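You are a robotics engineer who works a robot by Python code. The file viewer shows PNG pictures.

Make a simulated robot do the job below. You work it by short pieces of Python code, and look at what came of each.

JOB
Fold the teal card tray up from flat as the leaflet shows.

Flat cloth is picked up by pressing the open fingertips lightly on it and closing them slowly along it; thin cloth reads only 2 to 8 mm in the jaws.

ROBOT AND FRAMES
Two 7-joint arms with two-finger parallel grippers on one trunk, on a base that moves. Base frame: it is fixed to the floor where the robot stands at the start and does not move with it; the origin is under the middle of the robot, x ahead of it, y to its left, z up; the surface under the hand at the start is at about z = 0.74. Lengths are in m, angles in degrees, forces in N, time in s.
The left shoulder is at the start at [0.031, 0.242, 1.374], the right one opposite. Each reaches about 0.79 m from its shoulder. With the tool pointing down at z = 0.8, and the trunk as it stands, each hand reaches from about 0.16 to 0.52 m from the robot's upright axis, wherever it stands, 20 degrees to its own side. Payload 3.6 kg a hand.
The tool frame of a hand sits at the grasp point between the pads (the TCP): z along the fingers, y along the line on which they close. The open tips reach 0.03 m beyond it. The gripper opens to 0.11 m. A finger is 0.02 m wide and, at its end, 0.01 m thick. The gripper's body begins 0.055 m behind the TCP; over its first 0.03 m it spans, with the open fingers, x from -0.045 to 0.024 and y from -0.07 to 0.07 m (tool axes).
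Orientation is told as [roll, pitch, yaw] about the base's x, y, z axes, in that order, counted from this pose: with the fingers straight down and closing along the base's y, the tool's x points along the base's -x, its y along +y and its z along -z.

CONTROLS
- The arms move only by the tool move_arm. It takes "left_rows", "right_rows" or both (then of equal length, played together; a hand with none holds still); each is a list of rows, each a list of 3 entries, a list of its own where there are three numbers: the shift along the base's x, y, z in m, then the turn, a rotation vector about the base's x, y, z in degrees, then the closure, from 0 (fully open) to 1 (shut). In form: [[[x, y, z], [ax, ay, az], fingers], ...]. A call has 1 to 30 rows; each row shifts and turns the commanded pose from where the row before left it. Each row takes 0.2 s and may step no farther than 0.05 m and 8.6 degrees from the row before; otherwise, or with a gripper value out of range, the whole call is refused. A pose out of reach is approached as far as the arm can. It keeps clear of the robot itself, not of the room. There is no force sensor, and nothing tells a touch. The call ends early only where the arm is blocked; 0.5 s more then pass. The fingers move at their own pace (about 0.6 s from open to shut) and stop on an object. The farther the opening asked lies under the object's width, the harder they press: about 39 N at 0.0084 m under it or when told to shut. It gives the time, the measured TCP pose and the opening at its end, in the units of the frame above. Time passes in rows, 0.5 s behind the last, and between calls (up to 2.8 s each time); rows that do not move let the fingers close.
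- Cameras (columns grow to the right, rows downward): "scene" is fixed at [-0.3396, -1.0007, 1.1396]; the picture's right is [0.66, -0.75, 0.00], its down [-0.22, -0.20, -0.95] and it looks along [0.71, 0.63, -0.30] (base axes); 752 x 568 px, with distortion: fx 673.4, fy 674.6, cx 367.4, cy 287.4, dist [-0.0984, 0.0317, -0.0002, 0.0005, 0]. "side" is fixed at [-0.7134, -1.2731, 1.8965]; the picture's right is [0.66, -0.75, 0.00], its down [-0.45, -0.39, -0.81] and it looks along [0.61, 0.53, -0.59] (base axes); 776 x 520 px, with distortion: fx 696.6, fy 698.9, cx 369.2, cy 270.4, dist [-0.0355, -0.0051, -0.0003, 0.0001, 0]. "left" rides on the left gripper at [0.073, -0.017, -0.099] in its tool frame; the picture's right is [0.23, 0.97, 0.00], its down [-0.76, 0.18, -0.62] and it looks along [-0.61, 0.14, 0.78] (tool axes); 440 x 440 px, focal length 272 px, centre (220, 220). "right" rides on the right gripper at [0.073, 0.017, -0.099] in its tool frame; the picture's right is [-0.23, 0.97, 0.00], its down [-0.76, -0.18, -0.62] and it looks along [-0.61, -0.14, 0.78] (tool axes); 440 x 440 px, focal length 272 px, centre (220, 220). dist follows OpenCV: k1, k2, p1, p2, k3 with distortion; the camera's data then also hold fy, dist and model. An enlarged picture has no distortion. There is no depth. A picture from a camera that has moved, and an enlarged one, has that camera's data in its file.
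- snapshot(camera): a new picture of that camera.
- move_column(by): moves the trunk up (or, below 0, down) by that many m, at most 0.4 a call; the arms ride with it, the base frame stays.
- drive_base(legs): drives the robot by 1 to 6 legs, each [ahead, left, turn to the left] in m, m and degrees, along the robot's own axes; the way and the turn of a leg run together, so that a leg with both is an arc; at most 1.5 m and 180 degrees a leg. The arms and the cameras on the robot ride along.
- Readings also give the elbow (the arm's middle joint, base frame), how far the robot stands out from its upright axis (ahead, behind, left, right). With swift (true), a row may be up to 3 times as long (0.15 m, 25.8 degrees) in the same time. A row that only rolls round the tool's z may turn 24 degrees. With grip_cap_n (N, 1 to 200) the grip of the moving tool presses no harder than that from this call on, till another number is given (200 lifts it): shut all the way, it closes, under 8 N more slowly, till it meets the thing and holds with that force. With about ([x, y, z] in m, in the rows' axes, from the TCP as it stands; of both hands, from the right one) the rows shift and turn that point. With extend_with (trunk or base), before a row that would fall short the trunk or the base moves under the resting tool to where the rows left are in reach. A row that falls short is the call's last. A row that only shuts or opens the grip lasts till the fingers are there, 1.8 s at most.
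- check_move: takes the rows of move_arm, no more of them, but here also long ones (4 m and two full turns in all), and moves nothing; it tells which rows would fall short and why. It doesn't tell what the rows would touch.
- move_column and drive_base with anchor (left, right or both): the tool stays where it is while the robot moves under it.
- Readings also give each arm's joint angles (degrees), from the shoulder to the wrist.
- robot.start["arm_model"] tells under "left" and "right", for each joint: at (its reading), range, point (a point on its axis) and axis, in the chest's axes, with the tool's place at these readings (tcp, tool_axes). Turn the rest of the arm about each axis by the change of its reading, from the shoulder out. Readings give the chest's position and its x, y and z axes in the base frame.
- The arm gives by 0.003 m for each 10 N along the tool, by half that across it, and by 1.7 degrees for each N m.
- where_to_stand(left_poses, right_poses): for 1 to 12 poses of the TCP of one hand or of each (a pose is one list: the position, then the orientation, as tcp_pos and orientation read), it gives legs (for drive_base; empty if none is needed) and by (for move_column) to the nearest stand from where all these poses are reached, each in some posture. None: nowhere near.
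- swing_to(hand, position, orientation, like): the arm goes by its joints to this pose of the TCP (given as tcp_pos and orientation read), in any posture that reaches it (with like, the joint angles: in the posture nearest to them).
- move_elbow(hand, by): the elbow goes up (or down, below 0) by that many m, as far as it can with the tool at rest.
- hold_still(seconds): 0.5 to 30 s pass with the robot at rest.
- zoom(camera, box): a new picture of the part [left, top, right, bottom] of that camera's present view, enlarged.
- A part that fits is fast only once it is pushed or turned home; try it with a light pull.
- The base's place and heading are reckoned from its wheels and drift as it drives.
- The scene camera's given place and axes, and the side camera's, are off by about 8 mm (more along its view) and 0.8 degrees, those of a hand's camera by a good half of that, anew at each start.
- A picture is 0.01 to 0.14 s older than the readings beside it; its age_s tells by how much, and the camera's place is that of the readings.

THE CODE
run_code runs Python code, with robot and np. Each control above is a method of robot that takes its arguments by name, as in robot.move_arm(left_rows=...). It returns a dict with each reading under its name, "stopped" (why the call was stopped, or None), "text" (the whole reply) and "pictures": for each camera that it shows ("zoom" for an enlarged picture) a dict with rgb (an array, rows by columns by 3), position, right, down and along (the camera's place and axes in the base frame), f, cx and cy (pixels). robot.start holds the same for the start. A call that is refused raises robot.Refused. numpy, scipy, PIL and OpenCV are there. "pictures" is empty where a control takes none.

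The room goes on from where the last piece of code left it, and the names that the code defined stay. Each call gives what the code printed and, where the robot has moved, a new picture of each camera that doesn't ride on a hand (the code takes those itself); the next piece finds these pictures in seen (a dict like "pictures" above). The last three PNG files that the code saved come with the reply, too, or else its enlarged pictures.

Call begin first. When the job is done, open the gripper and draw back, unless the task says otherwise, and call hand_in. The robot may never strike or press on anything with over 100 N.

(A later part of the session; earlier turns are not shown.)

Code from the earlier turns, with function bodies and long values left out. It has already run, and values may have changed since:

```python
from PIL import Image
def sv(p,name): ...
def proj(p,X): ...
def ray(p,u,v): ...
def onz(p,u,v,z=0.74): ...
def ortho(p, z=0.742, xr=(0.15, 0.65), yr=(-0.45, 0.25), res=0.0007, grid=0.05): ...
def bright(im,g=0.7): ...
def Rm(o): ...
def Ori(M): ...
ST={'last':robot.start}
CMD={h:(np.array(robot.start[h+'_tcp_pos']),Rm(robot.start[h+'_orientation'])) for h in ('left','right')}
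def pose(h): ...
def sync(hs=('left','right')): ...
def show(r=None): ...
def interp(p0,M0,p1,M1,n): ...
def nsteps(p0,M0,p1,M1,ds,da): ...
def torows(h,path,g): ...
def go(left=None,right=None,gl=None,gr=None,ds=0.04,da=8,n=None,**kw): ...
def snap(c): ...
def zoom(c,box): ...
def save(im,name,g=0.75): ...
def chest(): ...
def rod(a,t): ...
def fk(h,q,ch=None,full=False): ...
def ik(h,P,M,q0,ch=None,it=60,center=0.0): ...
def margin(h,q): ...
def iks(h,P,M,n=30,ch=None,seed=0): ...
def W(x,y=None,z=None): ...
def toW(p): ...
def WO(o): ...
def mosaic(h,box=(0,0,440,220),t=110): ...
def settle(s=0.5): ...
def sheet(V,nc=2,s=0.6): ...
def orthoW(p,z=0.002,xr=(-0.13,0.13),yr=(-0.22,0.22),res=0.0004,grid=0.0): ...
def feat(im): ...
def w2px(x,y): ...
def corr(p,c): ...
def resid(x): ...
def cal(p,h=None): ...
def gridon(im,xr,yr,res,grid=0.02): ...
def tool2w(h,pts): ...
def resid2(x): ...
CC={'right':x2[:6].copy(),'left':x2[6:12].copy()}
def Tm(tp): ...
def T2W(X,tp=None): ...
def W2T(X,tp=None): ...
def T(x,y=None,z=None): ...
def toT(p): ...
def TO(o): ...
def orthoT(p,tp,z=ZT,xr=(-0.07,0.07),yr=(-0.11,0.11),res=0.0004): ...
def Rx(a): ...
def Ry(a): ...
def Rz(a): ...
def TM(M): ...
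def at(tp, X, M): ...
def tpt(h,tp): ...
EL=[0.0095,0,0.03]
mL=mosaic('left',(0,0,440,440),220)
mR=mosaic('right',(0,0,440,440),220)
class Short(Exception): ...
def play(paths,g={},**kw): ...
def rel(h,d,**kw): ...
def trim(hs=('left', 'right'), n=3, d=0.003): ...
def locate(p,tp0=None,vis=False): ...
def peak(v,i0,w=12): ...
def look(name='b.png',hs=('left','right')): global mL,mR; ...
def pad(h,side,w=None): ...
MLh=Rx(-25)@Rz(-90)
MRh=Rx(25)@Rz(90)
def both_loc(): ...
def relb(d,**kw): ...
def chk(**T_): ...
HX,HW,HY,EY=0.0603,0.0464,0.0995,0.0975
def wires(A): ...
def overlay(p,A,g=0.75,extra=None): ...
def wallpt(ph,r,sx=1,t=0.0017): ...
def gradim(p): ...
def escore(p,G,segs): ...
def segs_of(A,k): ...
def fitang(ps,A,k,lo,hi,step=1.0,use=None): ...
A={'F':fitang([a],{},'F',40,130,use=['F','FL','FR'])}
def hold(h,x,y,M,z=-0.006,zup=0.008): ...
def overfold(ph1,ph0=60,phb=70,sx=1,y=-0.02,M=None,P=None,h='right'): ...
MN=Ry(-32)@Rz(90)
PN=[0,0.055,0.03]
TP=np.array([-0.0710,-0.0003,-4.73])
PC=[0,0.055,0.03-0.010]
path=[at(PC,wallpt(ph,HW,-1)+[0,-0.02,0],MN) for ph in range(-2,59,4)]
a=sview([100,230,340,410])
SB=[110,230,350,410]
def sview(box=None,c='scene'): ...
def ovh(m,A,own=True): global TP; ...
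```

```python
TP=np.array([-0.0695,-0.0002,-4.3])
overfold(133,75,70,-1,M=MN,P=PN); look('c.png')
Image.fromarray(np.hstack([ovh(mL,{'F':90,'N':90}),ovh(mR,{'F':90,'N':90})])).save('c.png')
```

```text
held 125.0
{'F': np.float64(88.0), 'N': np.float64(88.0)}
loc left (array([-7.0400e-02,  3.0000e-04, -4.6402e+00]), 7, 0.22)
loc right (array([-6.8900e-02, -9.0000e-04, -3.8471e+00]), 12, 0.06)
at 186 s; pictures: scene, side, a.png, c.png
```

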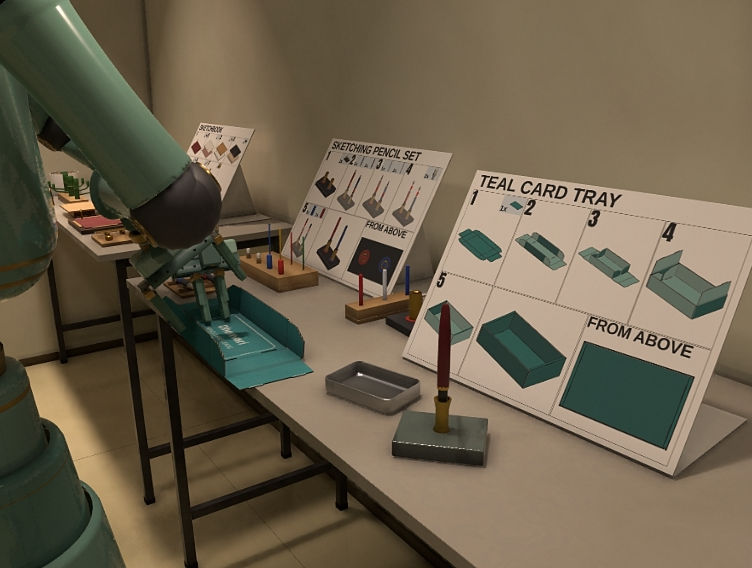

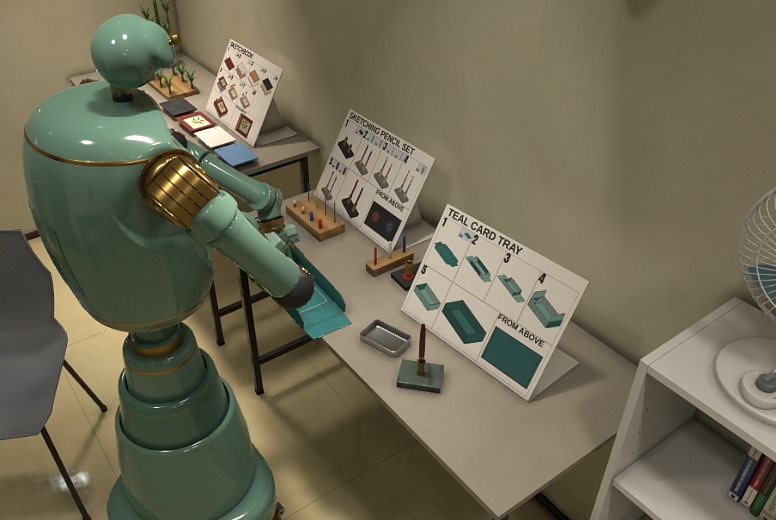

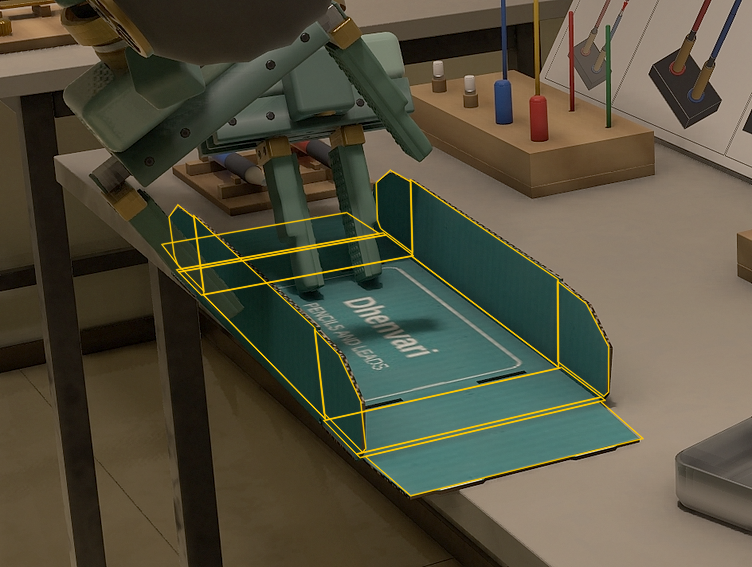

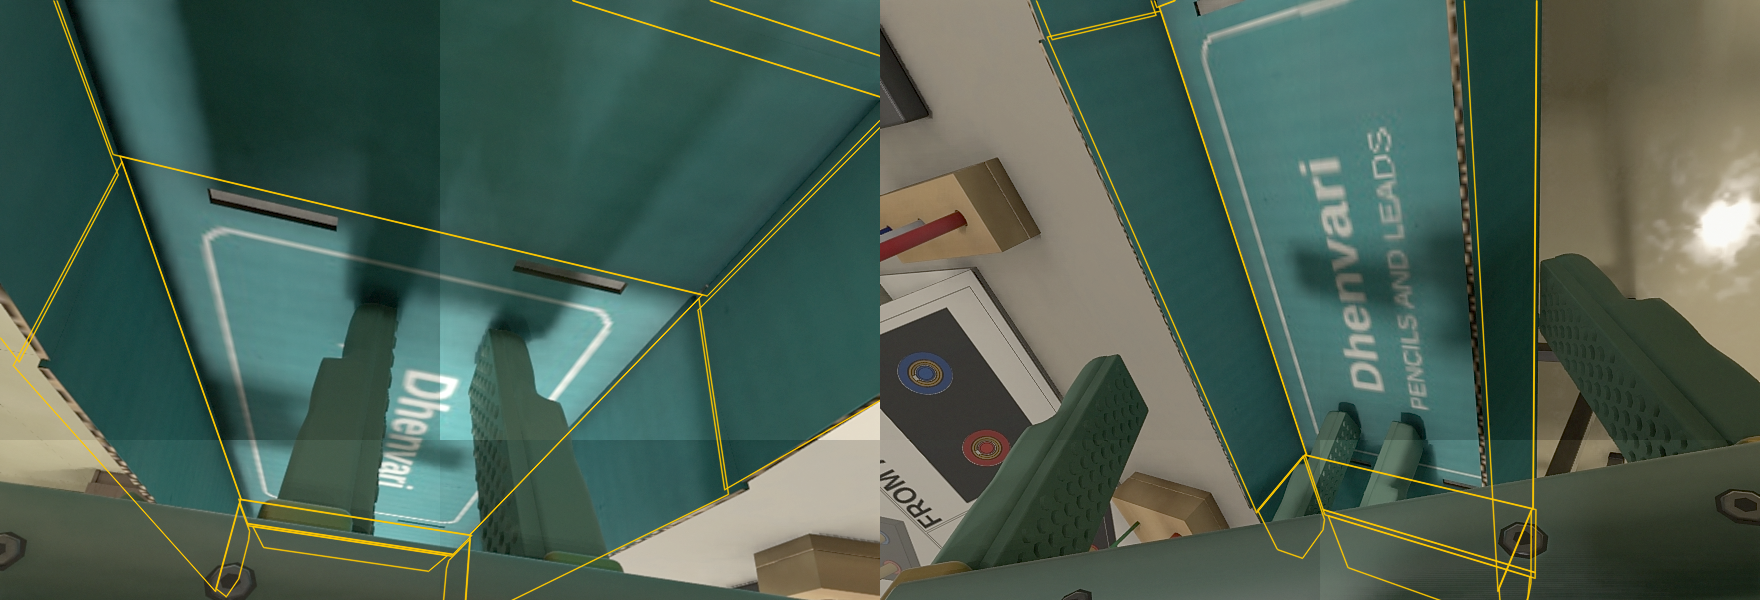

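```python
rel('right',[-0.008,0,0.035],ds=0.02)
go(right=at(EL,[0.0,-0.13,0.09],Rx(10)@Rz(90))); settle(5)
look('c.png')
Image.fromarray(np.hstack([ovh(mL,{'F':90,'N':90}),ovh(mR,{'F':90,'N':90})])).save('c.png')
a=sview([180,300,330,413]); Image.fromarray(overlay(a,{'F':90,'N':90})).save('a.png')
```

```text
loc left (array([-7.1000e-02, -2.2000e-03, -4.5272e+00]), 7, 0.08)
loc right (array([-6.9400e-02, -1.8000e-03, -3.9434e+00]), 14, 0.12)
at 193 s; pictures: scene, side, c.png, a.png
```

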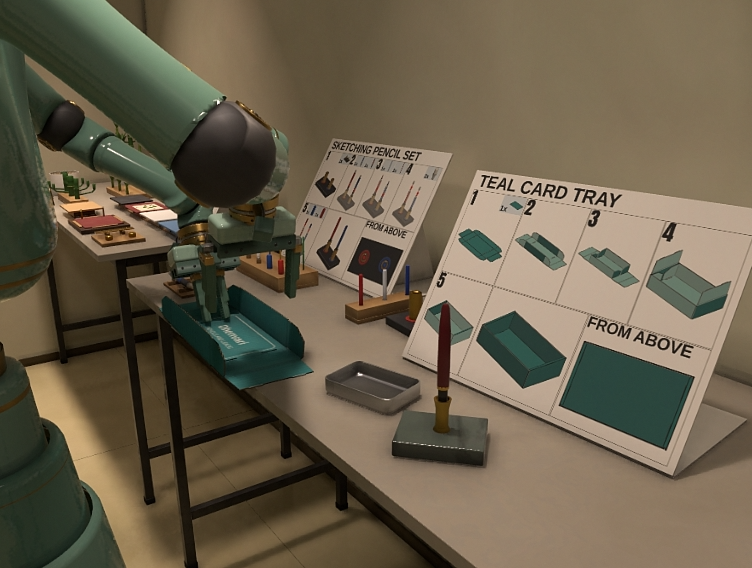

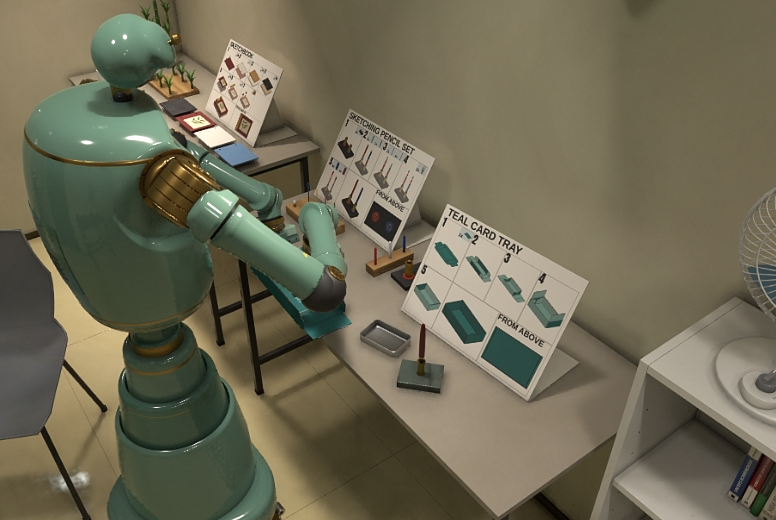

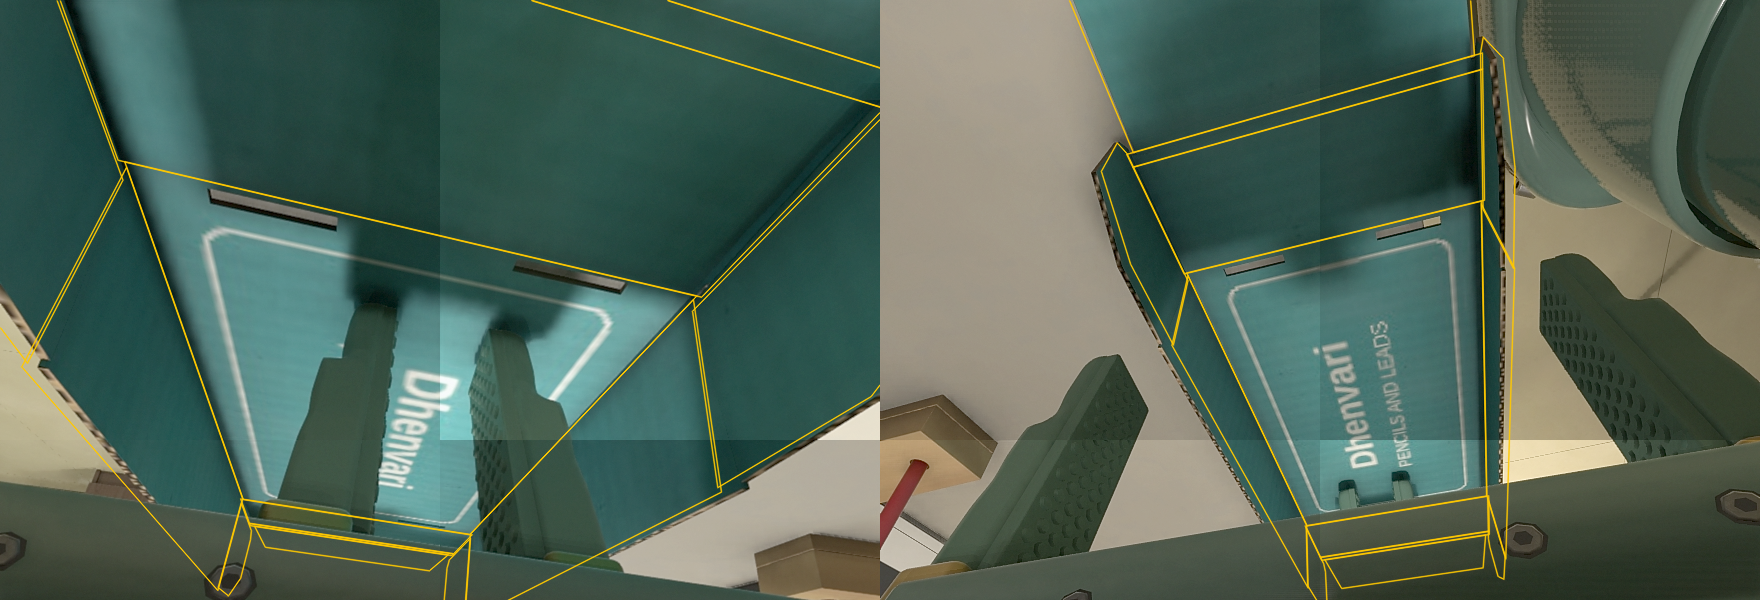

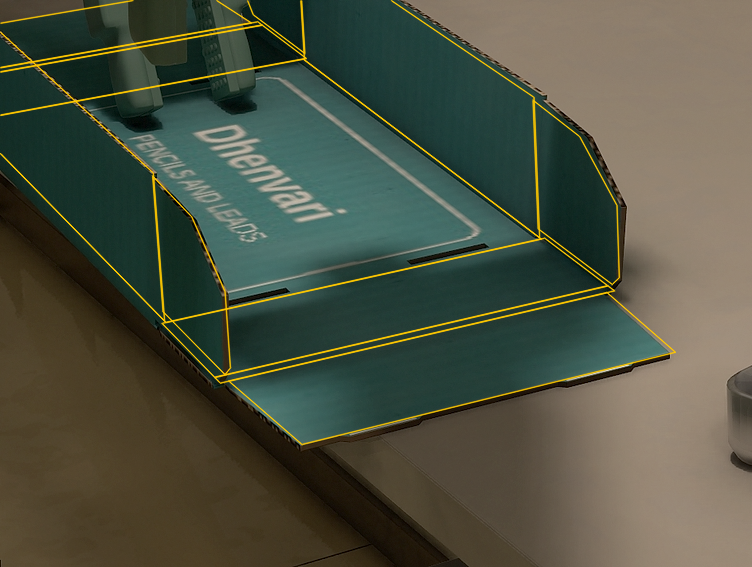

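```python
TP=np.array([-0.0698,-0.0012,-4.2])
def wall_angles(m,verbose=True):
    # inner top edge against the print, in one hand picture
    global TP
    p=cal(m); t=locate(p); old=TP; out={}
    if t[0] is not None: TP=t[0]
    ims=[]
    for k,sx in (('F',1),('N',-1)):
        ims.append(orthoT(p,TP,z=0.0477,xr=(sx*0.060-0.012,sx*0.060+0.012),yr=(-0.11,0.11),res=0.0002))
        im=ims[-1]; im[60,::6]=(255,255,0)
        for d in (25,50): im[60+d,::20]=(255,255,0); im[60-d,::20]=(255,255,0)
    TP=old; return np.vstack(ims)
w0=wall_angles(mR)
MV=Rz(90)
go(right=at(pad('right',-1,0.05),[-0.045,-0.03,0.08],MV),gr=1-0.05/0.11); P=pad('right',-1)
go(right=at(P,[-0.045,-0.025,0.04],MV),ds=0.02)
def unfold(ph1,sx=-1,y=-0.025):
    path=[at(P,wallpt(ph,0.039,sx,0)+[0,y,0],MV) for ph in list(np.arange(100,ph1,-6))+[ph1]*3+list(np.arange(ph1+6,112,8))]
    play({'right':path})
unfold(68)
go(right=at(P,[-0.035,-0.07,0.075],MV),ds=0.03); look('c.png',('right',))
save(np.vstack([w0,wall_angles(mR)]),'a.png')
```

```text
loc right (array([-6.9100e-02, -2.5000e-03, -3.8943e+00]), 9, 0.38)
at 199 s; pictures: scene, side, c.png, a.png
```

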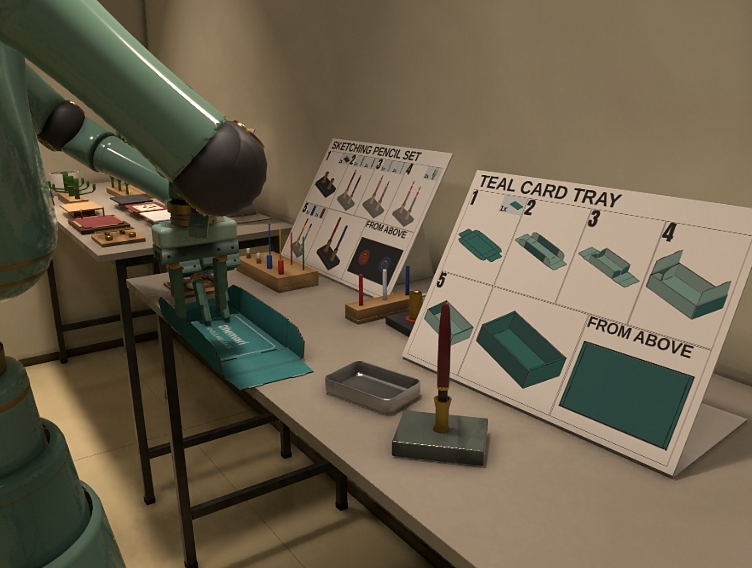

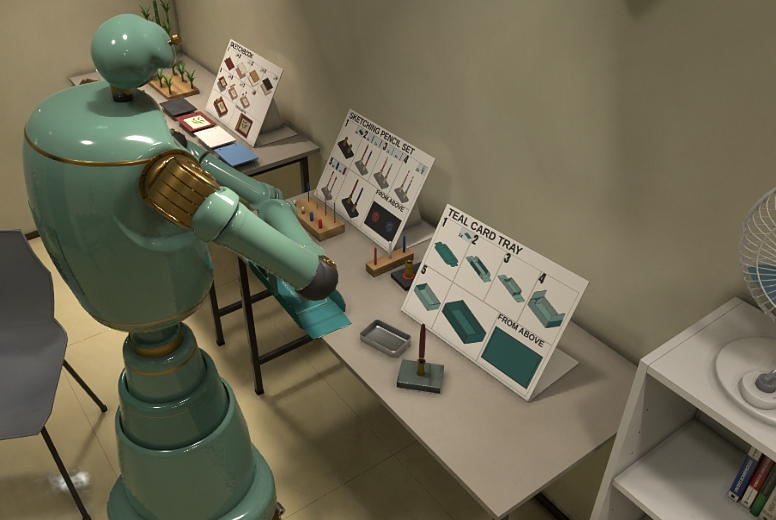

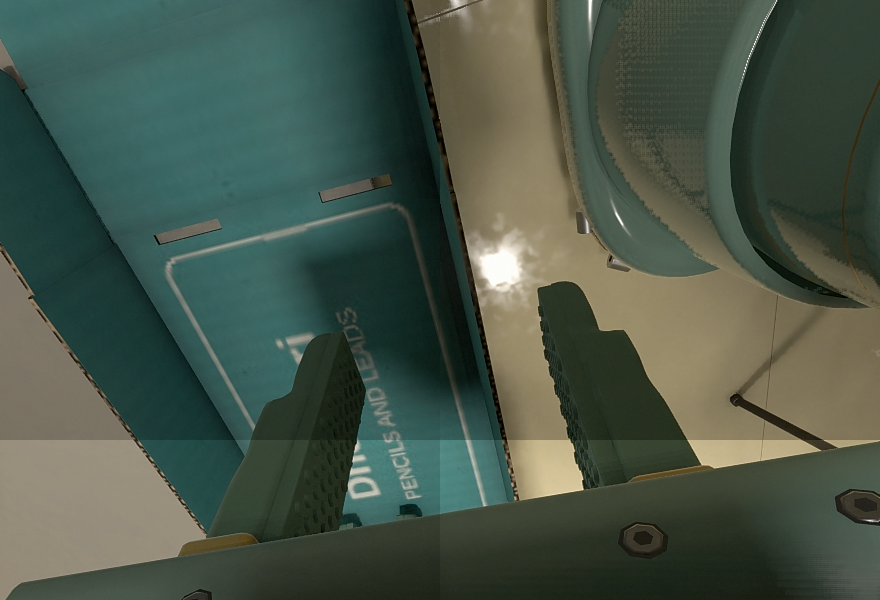

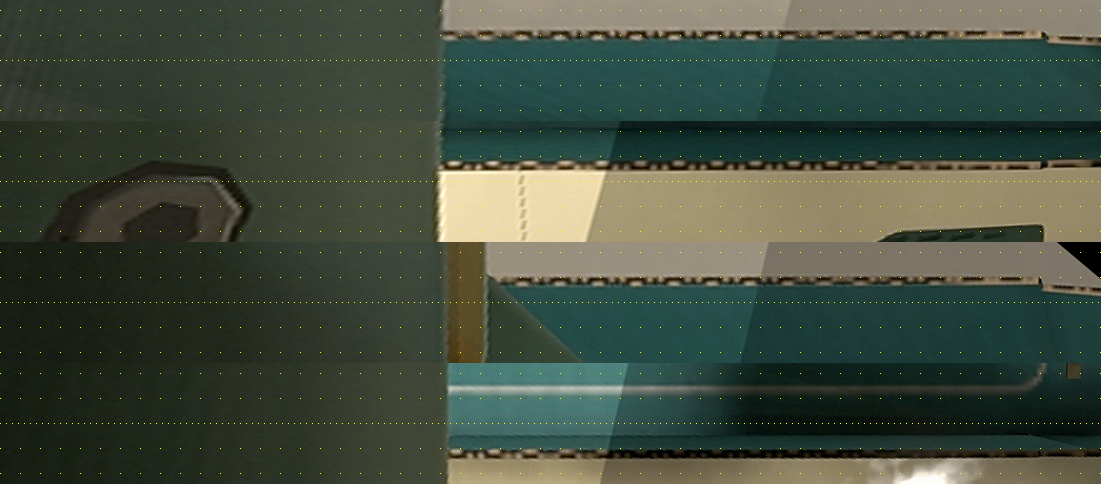

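```python
def wall_view(sx,y=-0.03):
    global TP
    go(right=(T(sx*0.052+0.017,y,0.10),TM(MV)),gr=0.0,ds=0.04)
    m=mosaic('right',(110,0,330,220),110); p=cal(m); t=locate(p); print(t)
    tp=t[0] if t[0] is not None else TP; ims=[]
    for z in (0.0477,0.0017):
        im=orthoT(p,tp,z=z,xr=(sx*0.060-0.012,sx*0.060+0.012),yr=(-0.11,0.0),res=0.0002)
        im[60,::6]=(255,255,0)
        for d in (25,50): im[60+d,::20]=(255,255,0); im[60-d,::20]=(255,255,0)
        ims.append(im)
    return np.hstack(ims)
a1=wall_view(-1); a2=wall_view(1); save(np.vstack([a2,a1]),'a.png',0.6)
```

```text
(array([-6.8900e-02, -1.5000e-03, -3.8585e+00]), 12, 0.08)
(array([-6.7300e-02, -1.3000e-03, -3.8458e+00]), 6, 0.03)
at 201 s; pictures: scene, side, a.png
```

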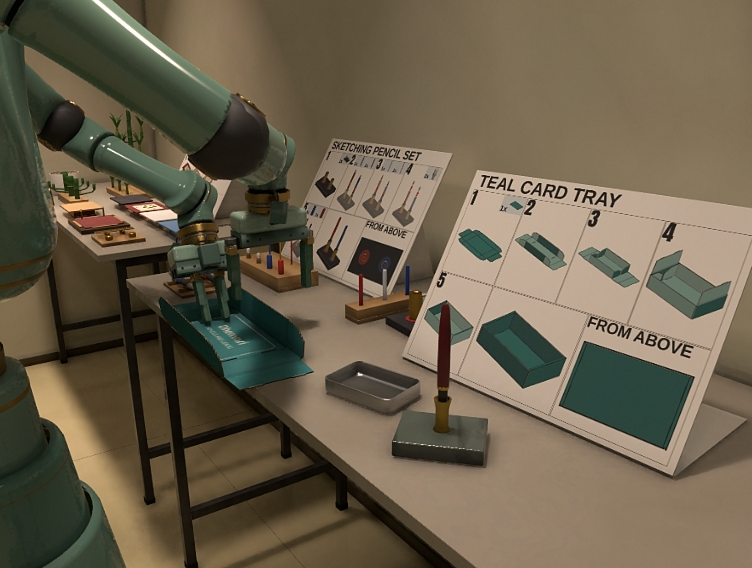

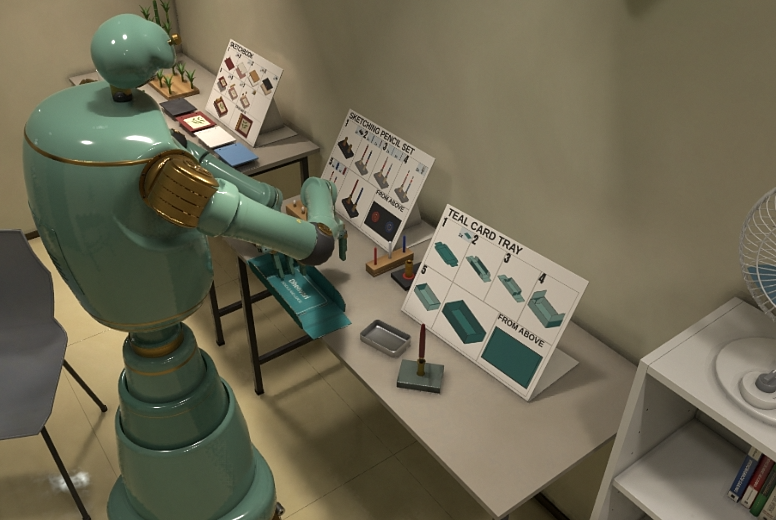

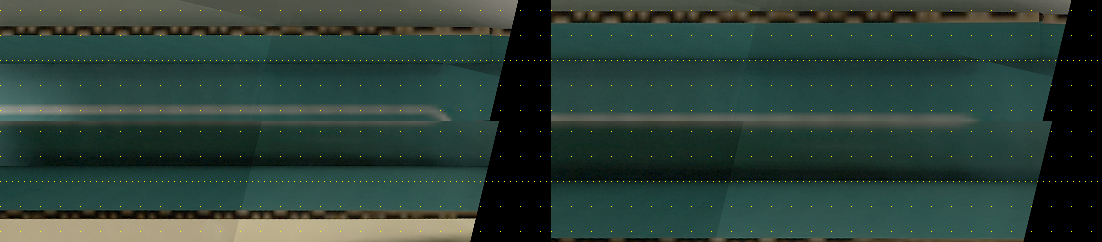

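```python
TP=np.array([-0.0695,-0.0012,-4.15])
rel('left',[0,0,0.012],ds=0.006); go(gl=0.92); hold('left',0.0,0.075,MLh)
def nudge(sx,ph1,y=-0.025,hold_=3):
    P=pad('right',-sx,0.05)
    go(right=at(P,[sx*0.076,y,0.075],MV),gr=1-0.05/0.11)
    go(right=at(P,[sx*0.076,y,0.040],MV),ds=0.02)
    path=[at(P,wallpt(ph,0.039,sx)+[0,y,0],MV) for ph in list(np.arange(80,ph1,6))+[ph1]*hold_+list(np.arange(ph1-8,70,-8))+[70]]
    play({'right':path})
    go(right=at(P,[sx*0.076,y,0.075],MV),ds=0.02)
def wall_meas(sx):
    a=wall_view(sx); im=a[:,60:400].astype(float); red=(im[...,0]/(im[...,1]+1)); prof=np.median(red,1) if False else red.mean(1)
    prof=prof if sx<0 else prof[::-1]
    base=np.median(prof[5:20]); i=np.argmax((prof>base+0.2)&(np.arange(len(prof))>20)); x=0.048+i*0.0002
    print('wall',sx,'top inner',round(x*1000,1),'angle',round(90-np.degrees(np.arcsin((x-HX)/HW)),1)); return a
nudge(-1,130); a1=wall_meas(-1)
nudge(1,133); a2=wall_meas(1); save(np.vstack([a2,a1]),'a.png',0.6)
```

```text
(array([-6.9700e-02, -1.5000e-03, -3.8995e+00]), 12, 0.11)
wall -1 top inner 55.0 angle 96.6
(array([-6.9100e-02, -2.0000e-03, -3.9305e+00]), 6, 0.04)
wall 1 top inner 61.4 angle 88.6
at 220 s; pictures: scene, side, a.png
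```

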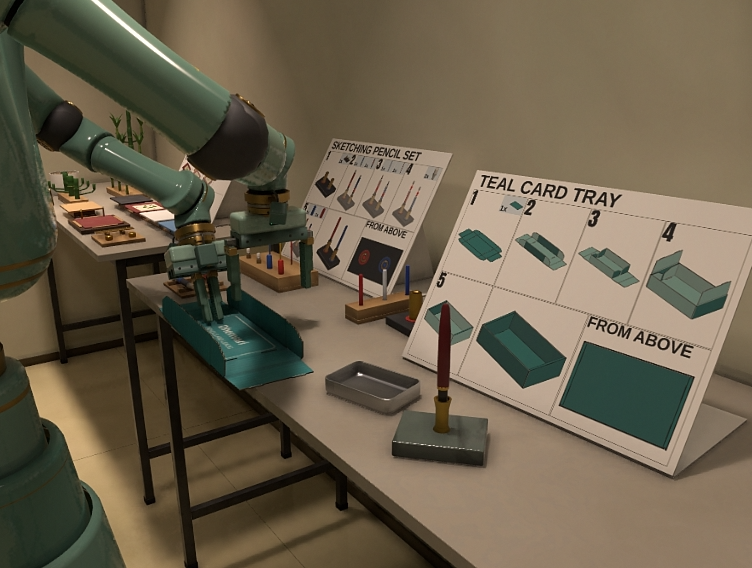

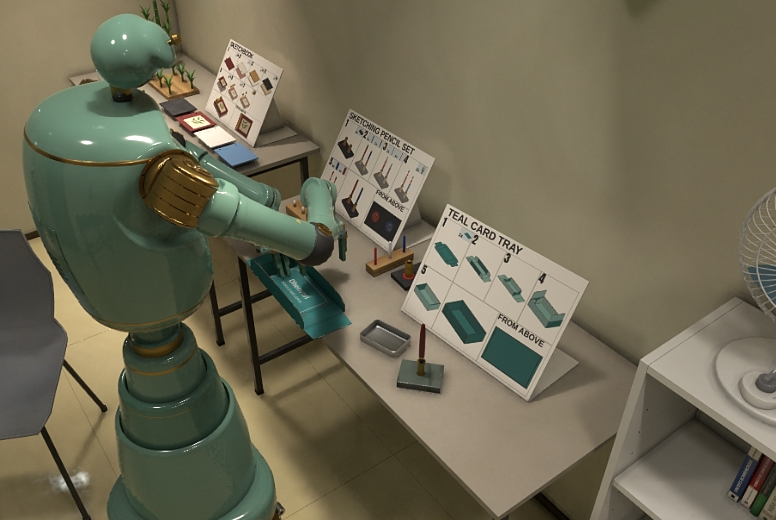

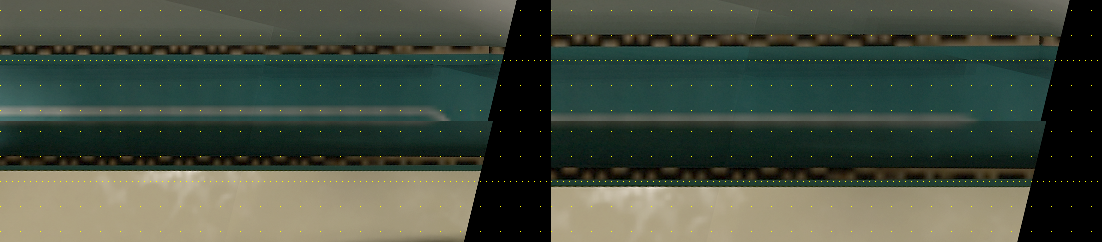

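```python
def unfold2(ph1,sx=-1,y=-0.025):
    global P
    P=pad('right',sx,0.05)
    go(right=at(P,[sx*0.043,y,0.075],MV),gr=1-0.05/0.11)
    go(right=at(P,[sx*0.043,y,0.04],MV),ds=0.02)
    unfold(ph1,sx,y)
    go(right=at(P,[sx*0.043,y,0.075],MV),ds=0.02)
unfold2(76); a1=wall_meas(-1); save(a1,'a.png',0.6)
```

```text
(array([-6.7800e-02, -1.2000e-03, -3.8867e+00]), 12, 0.11)
wall -1 top inner 63.8 angle 85.7
at 226 s; pictures: scene, side, a.png
```

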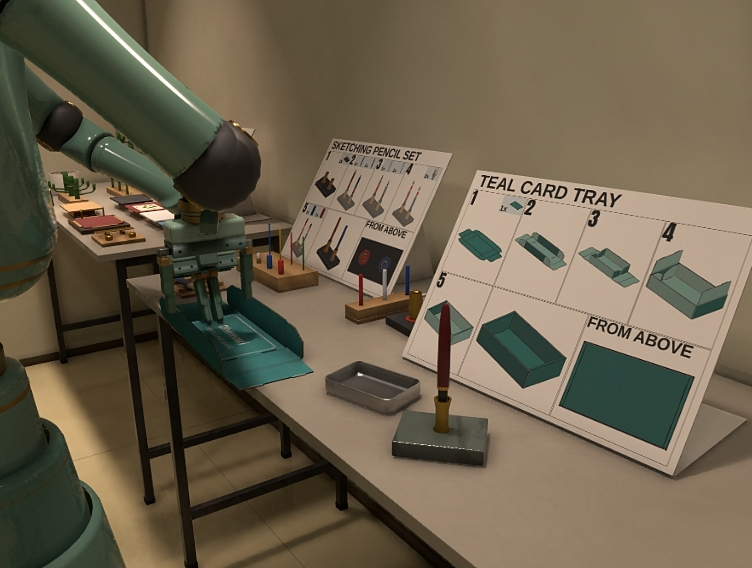

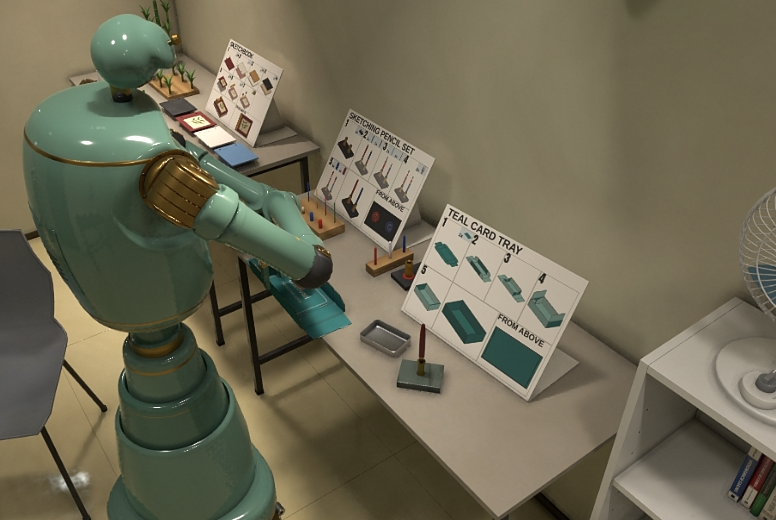

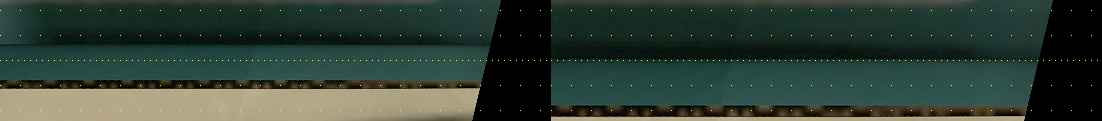

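```python
nudge(1,139); a2=wall_meas(1)
nudge(-1,88); a1=wall_meas(-1); save(np.vstack([a2,a1]),'a.png',0.6)
```

```text
(array([-6.8300e-02, -3.0000e-03, -4.0174e+00]), 6, 0.05)
wall 1 top inner 57.0 angle 94.1
(array([-6.8600e-02, -1.0000e-04, -3.9504e+00]), 12, 0.08)
wall -1 top inner 59.2 angle 91.4
at 240 s; pictures: scene, side, a.png
```

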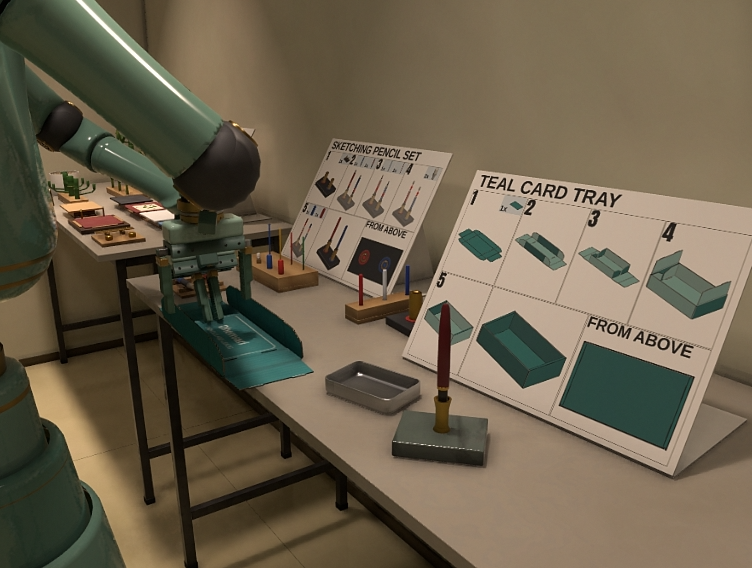

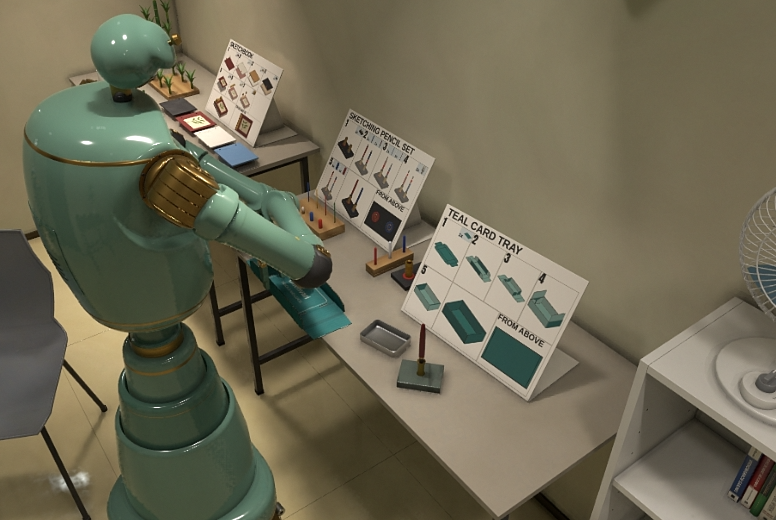

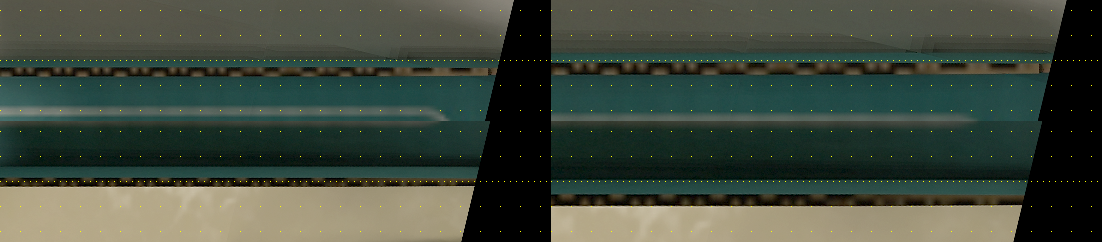

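```python
TP=np.array([-0.069,-0.0013,-4.1])
unfold2(90,1); wall_meas(1)
A={'F':89,'N':90}
TIP=[0,0,0.03]
def earpt(b,sx,sy,z=0.021,rc=0.035):
    b=np.radians(b); v=np.array([-sx*np.sin(b),sy*np.cos(b),0]); n=np.array([sx*np.cos(b),sy*np.sin(b),0])
    h=0.010*(abs(n[0])+abs(n[1]))
    return np.array([sx*HX,sy*0.098,z])+rc*v+(0.0017+h)*n
def ear(sx,sy,b1,b0=-12,bb=55):
    h='left' if sy>0 else 'right'; M=Rz(-90*sy); g={'gl' if sy>0 else 'gr':1.0}
    go(**{h:at(TIP,earpt(b0,sx,sy,0.075),M)},**g)
    go(**{h:at(TIP,earpt(b0,sx,sy),M)},ds=0.02)
    play({h:[at(TIP,earpt(b,sx,sy),M) for b in list(np.arange(b0+6,b1,7))+[b1]*3+list(np.arange(b1-9,bb,-9))+[bb]]})
    go(**{h:at(TIP,earpt(bb,sx,sy,0.075),M)},ds=0.02)
def top_view(sy,name='b.png'):
    h='left' if sy>0 else 'right'
    go(**{h:at(TIP,[0.0,sy*0.085,0.10],Rz(-90*sy))},**{'gl' if sy>0 else 'gr':0.0})
    m=mosaic(h,(0,0,440,220),110); p=cal(m); t=locate(p); print(t); tp=t[0] if t[0] is not None else TP
    yr=(0.06,0.16) if sy>0 else (-0.16,-0.06); ims=[]
    for z in (0.046,0.0017):
        ims.append(gridon(orthoT(p,tp,z=z,xr=(-0.08,0.08),yr=yr,res=0.00025),(-0.08,0.08),yr,0.00025,0.01))
    save(np.hstack(ims),name,0.6); return m
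ear(1,-1,130); m=top_view(-1)
a=sview(); A['FR']=fitang([a],A,'FR',30,130); print(A); Image.fromarray(overlay(a,A)).save('a.png')
```

```text
(array([-6.7900e-02, -2.8000e-03, -4.0452e+00]), 6, 0.1)
wall 1 top inner 63.2 angle 86.4
(array([-7.1600e-02,  9.0000e-04, -6.6631e+00]), 10, 0.05)
{'F': 89, 'N': 90, 'FR': np.float64(105.0)}
at 257 s; pictures: scene, side, b.png, a.png
```

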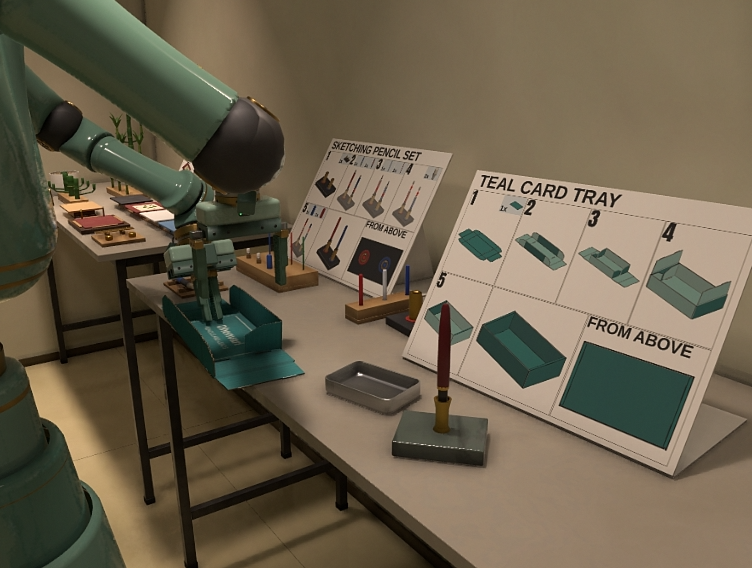

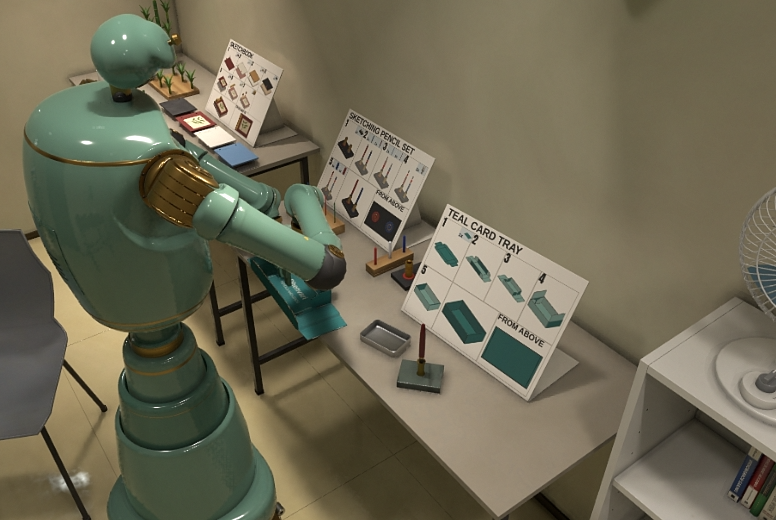

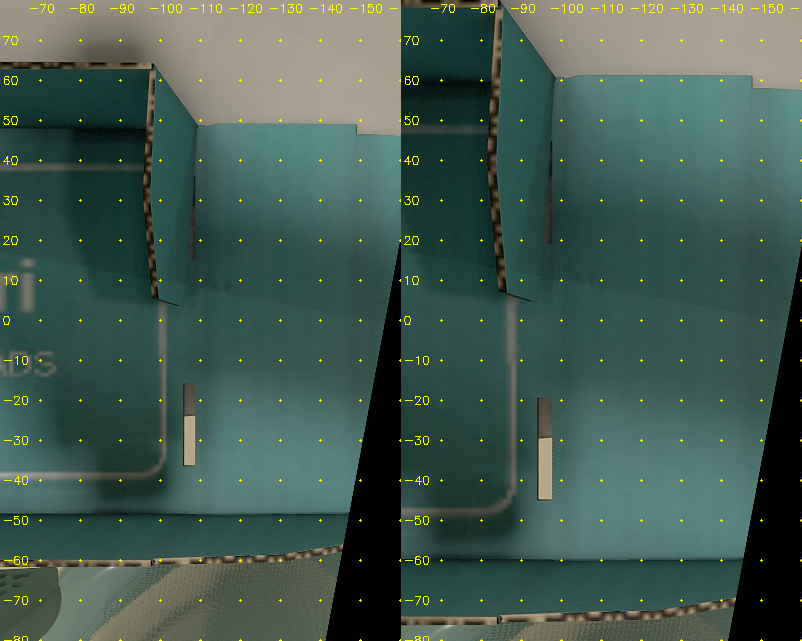

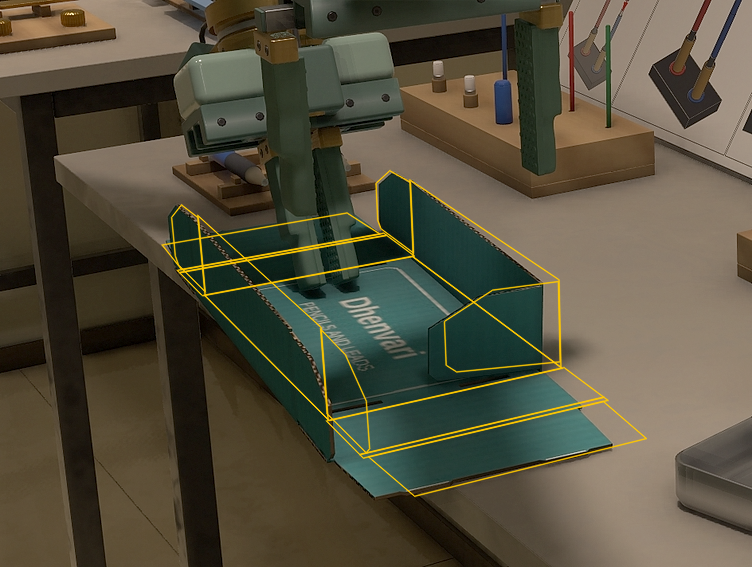

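```python
TP=np.array([-0.0722,0.0008,-6.8])
rel('left',[0,0,0.014],ds=0.007)
go(left=at(EL,[0.008,0.03,0.009],MLh),gl=1-0.04/0.11); hold('left',0.008,0.03,MLh)
ear(-1,-1,133); m=top_view(-1)
a=sview(); Image.fromarray(overlay(a,dict(A,FR=94,NR=90))).save('a.png')
```

```text
(array([-0.0622,  0.0139,  0.3778]), 6, 0.12)
at 271 s; pictures: scene, side, b.png, a.png
```

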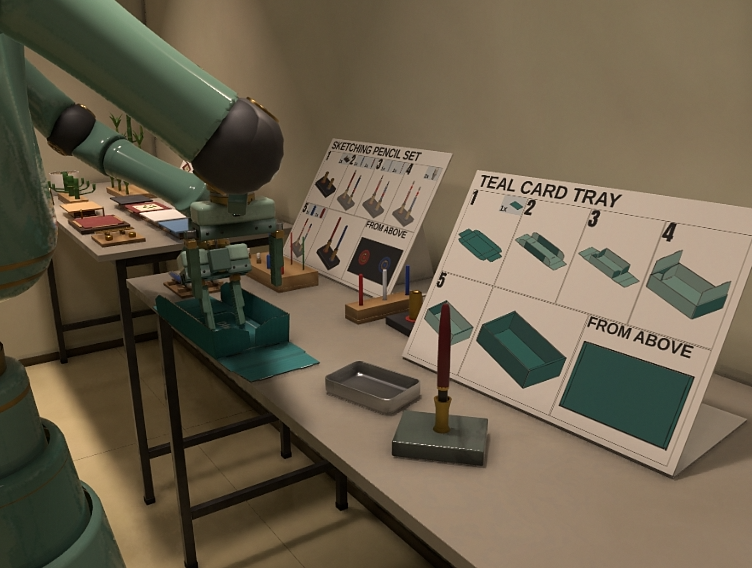

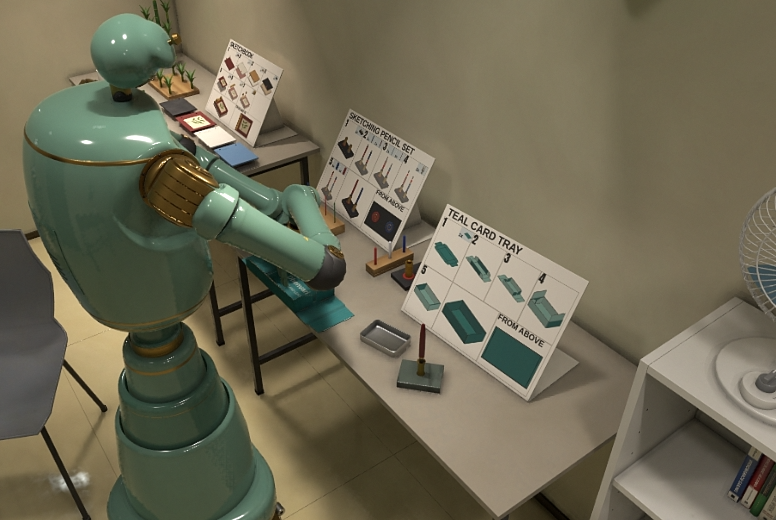

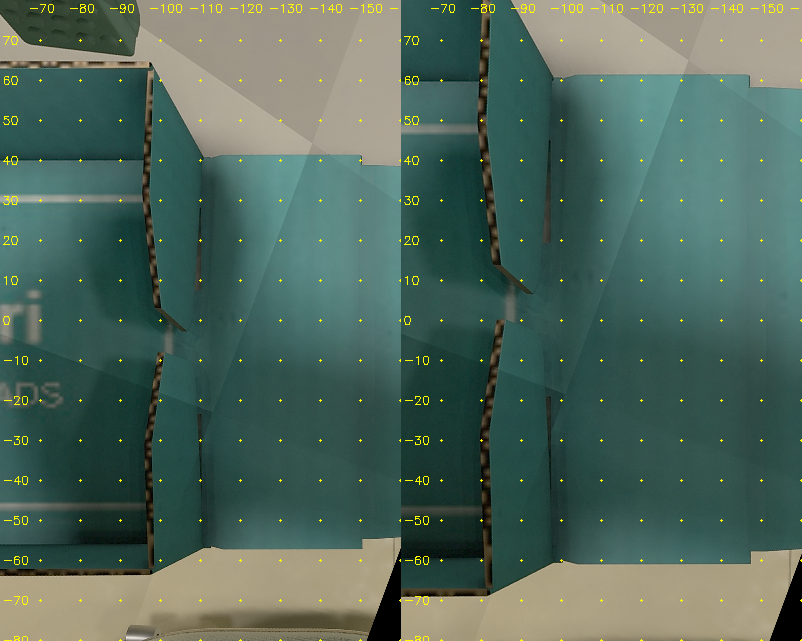

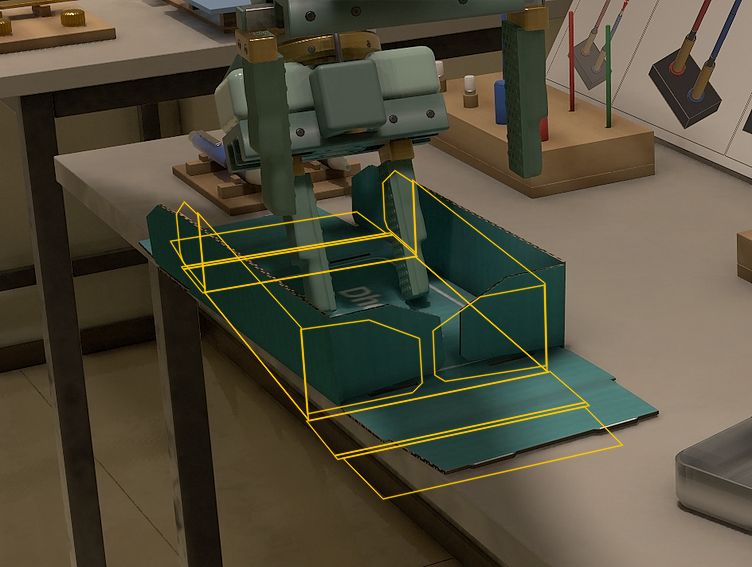

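```python
TP=np.array([-0.0632,0.0135,0.2])
rel('left',[0,0,0.014],ds=0.007); go(left=at(EL,[0.0,0.06,0.07],MLh),ds=0.03)
go(left=at(TIP,[0.0,0.12,0.10],Rz(-90)),right=at(EL,[0.006,-0.04,0.08],MRh),gr=1-0.045/0.11,gl=0.0)
look(); print(TP)
a=sview(); Image.fromarray(overlay(a,dict(A,FR=94,NR=90))).save('a.png')
```

```text
loc left (array([-0.064 ,  0.0124,  0.0271]), 12, 0.09)
loc right (array([-0.0602,  0.0151,  0.32  ]), 10, 0.11)
[-0.0632  0.0135  0.2   ]
at 275 s; pictures: scene, side, b.png, a.png
```

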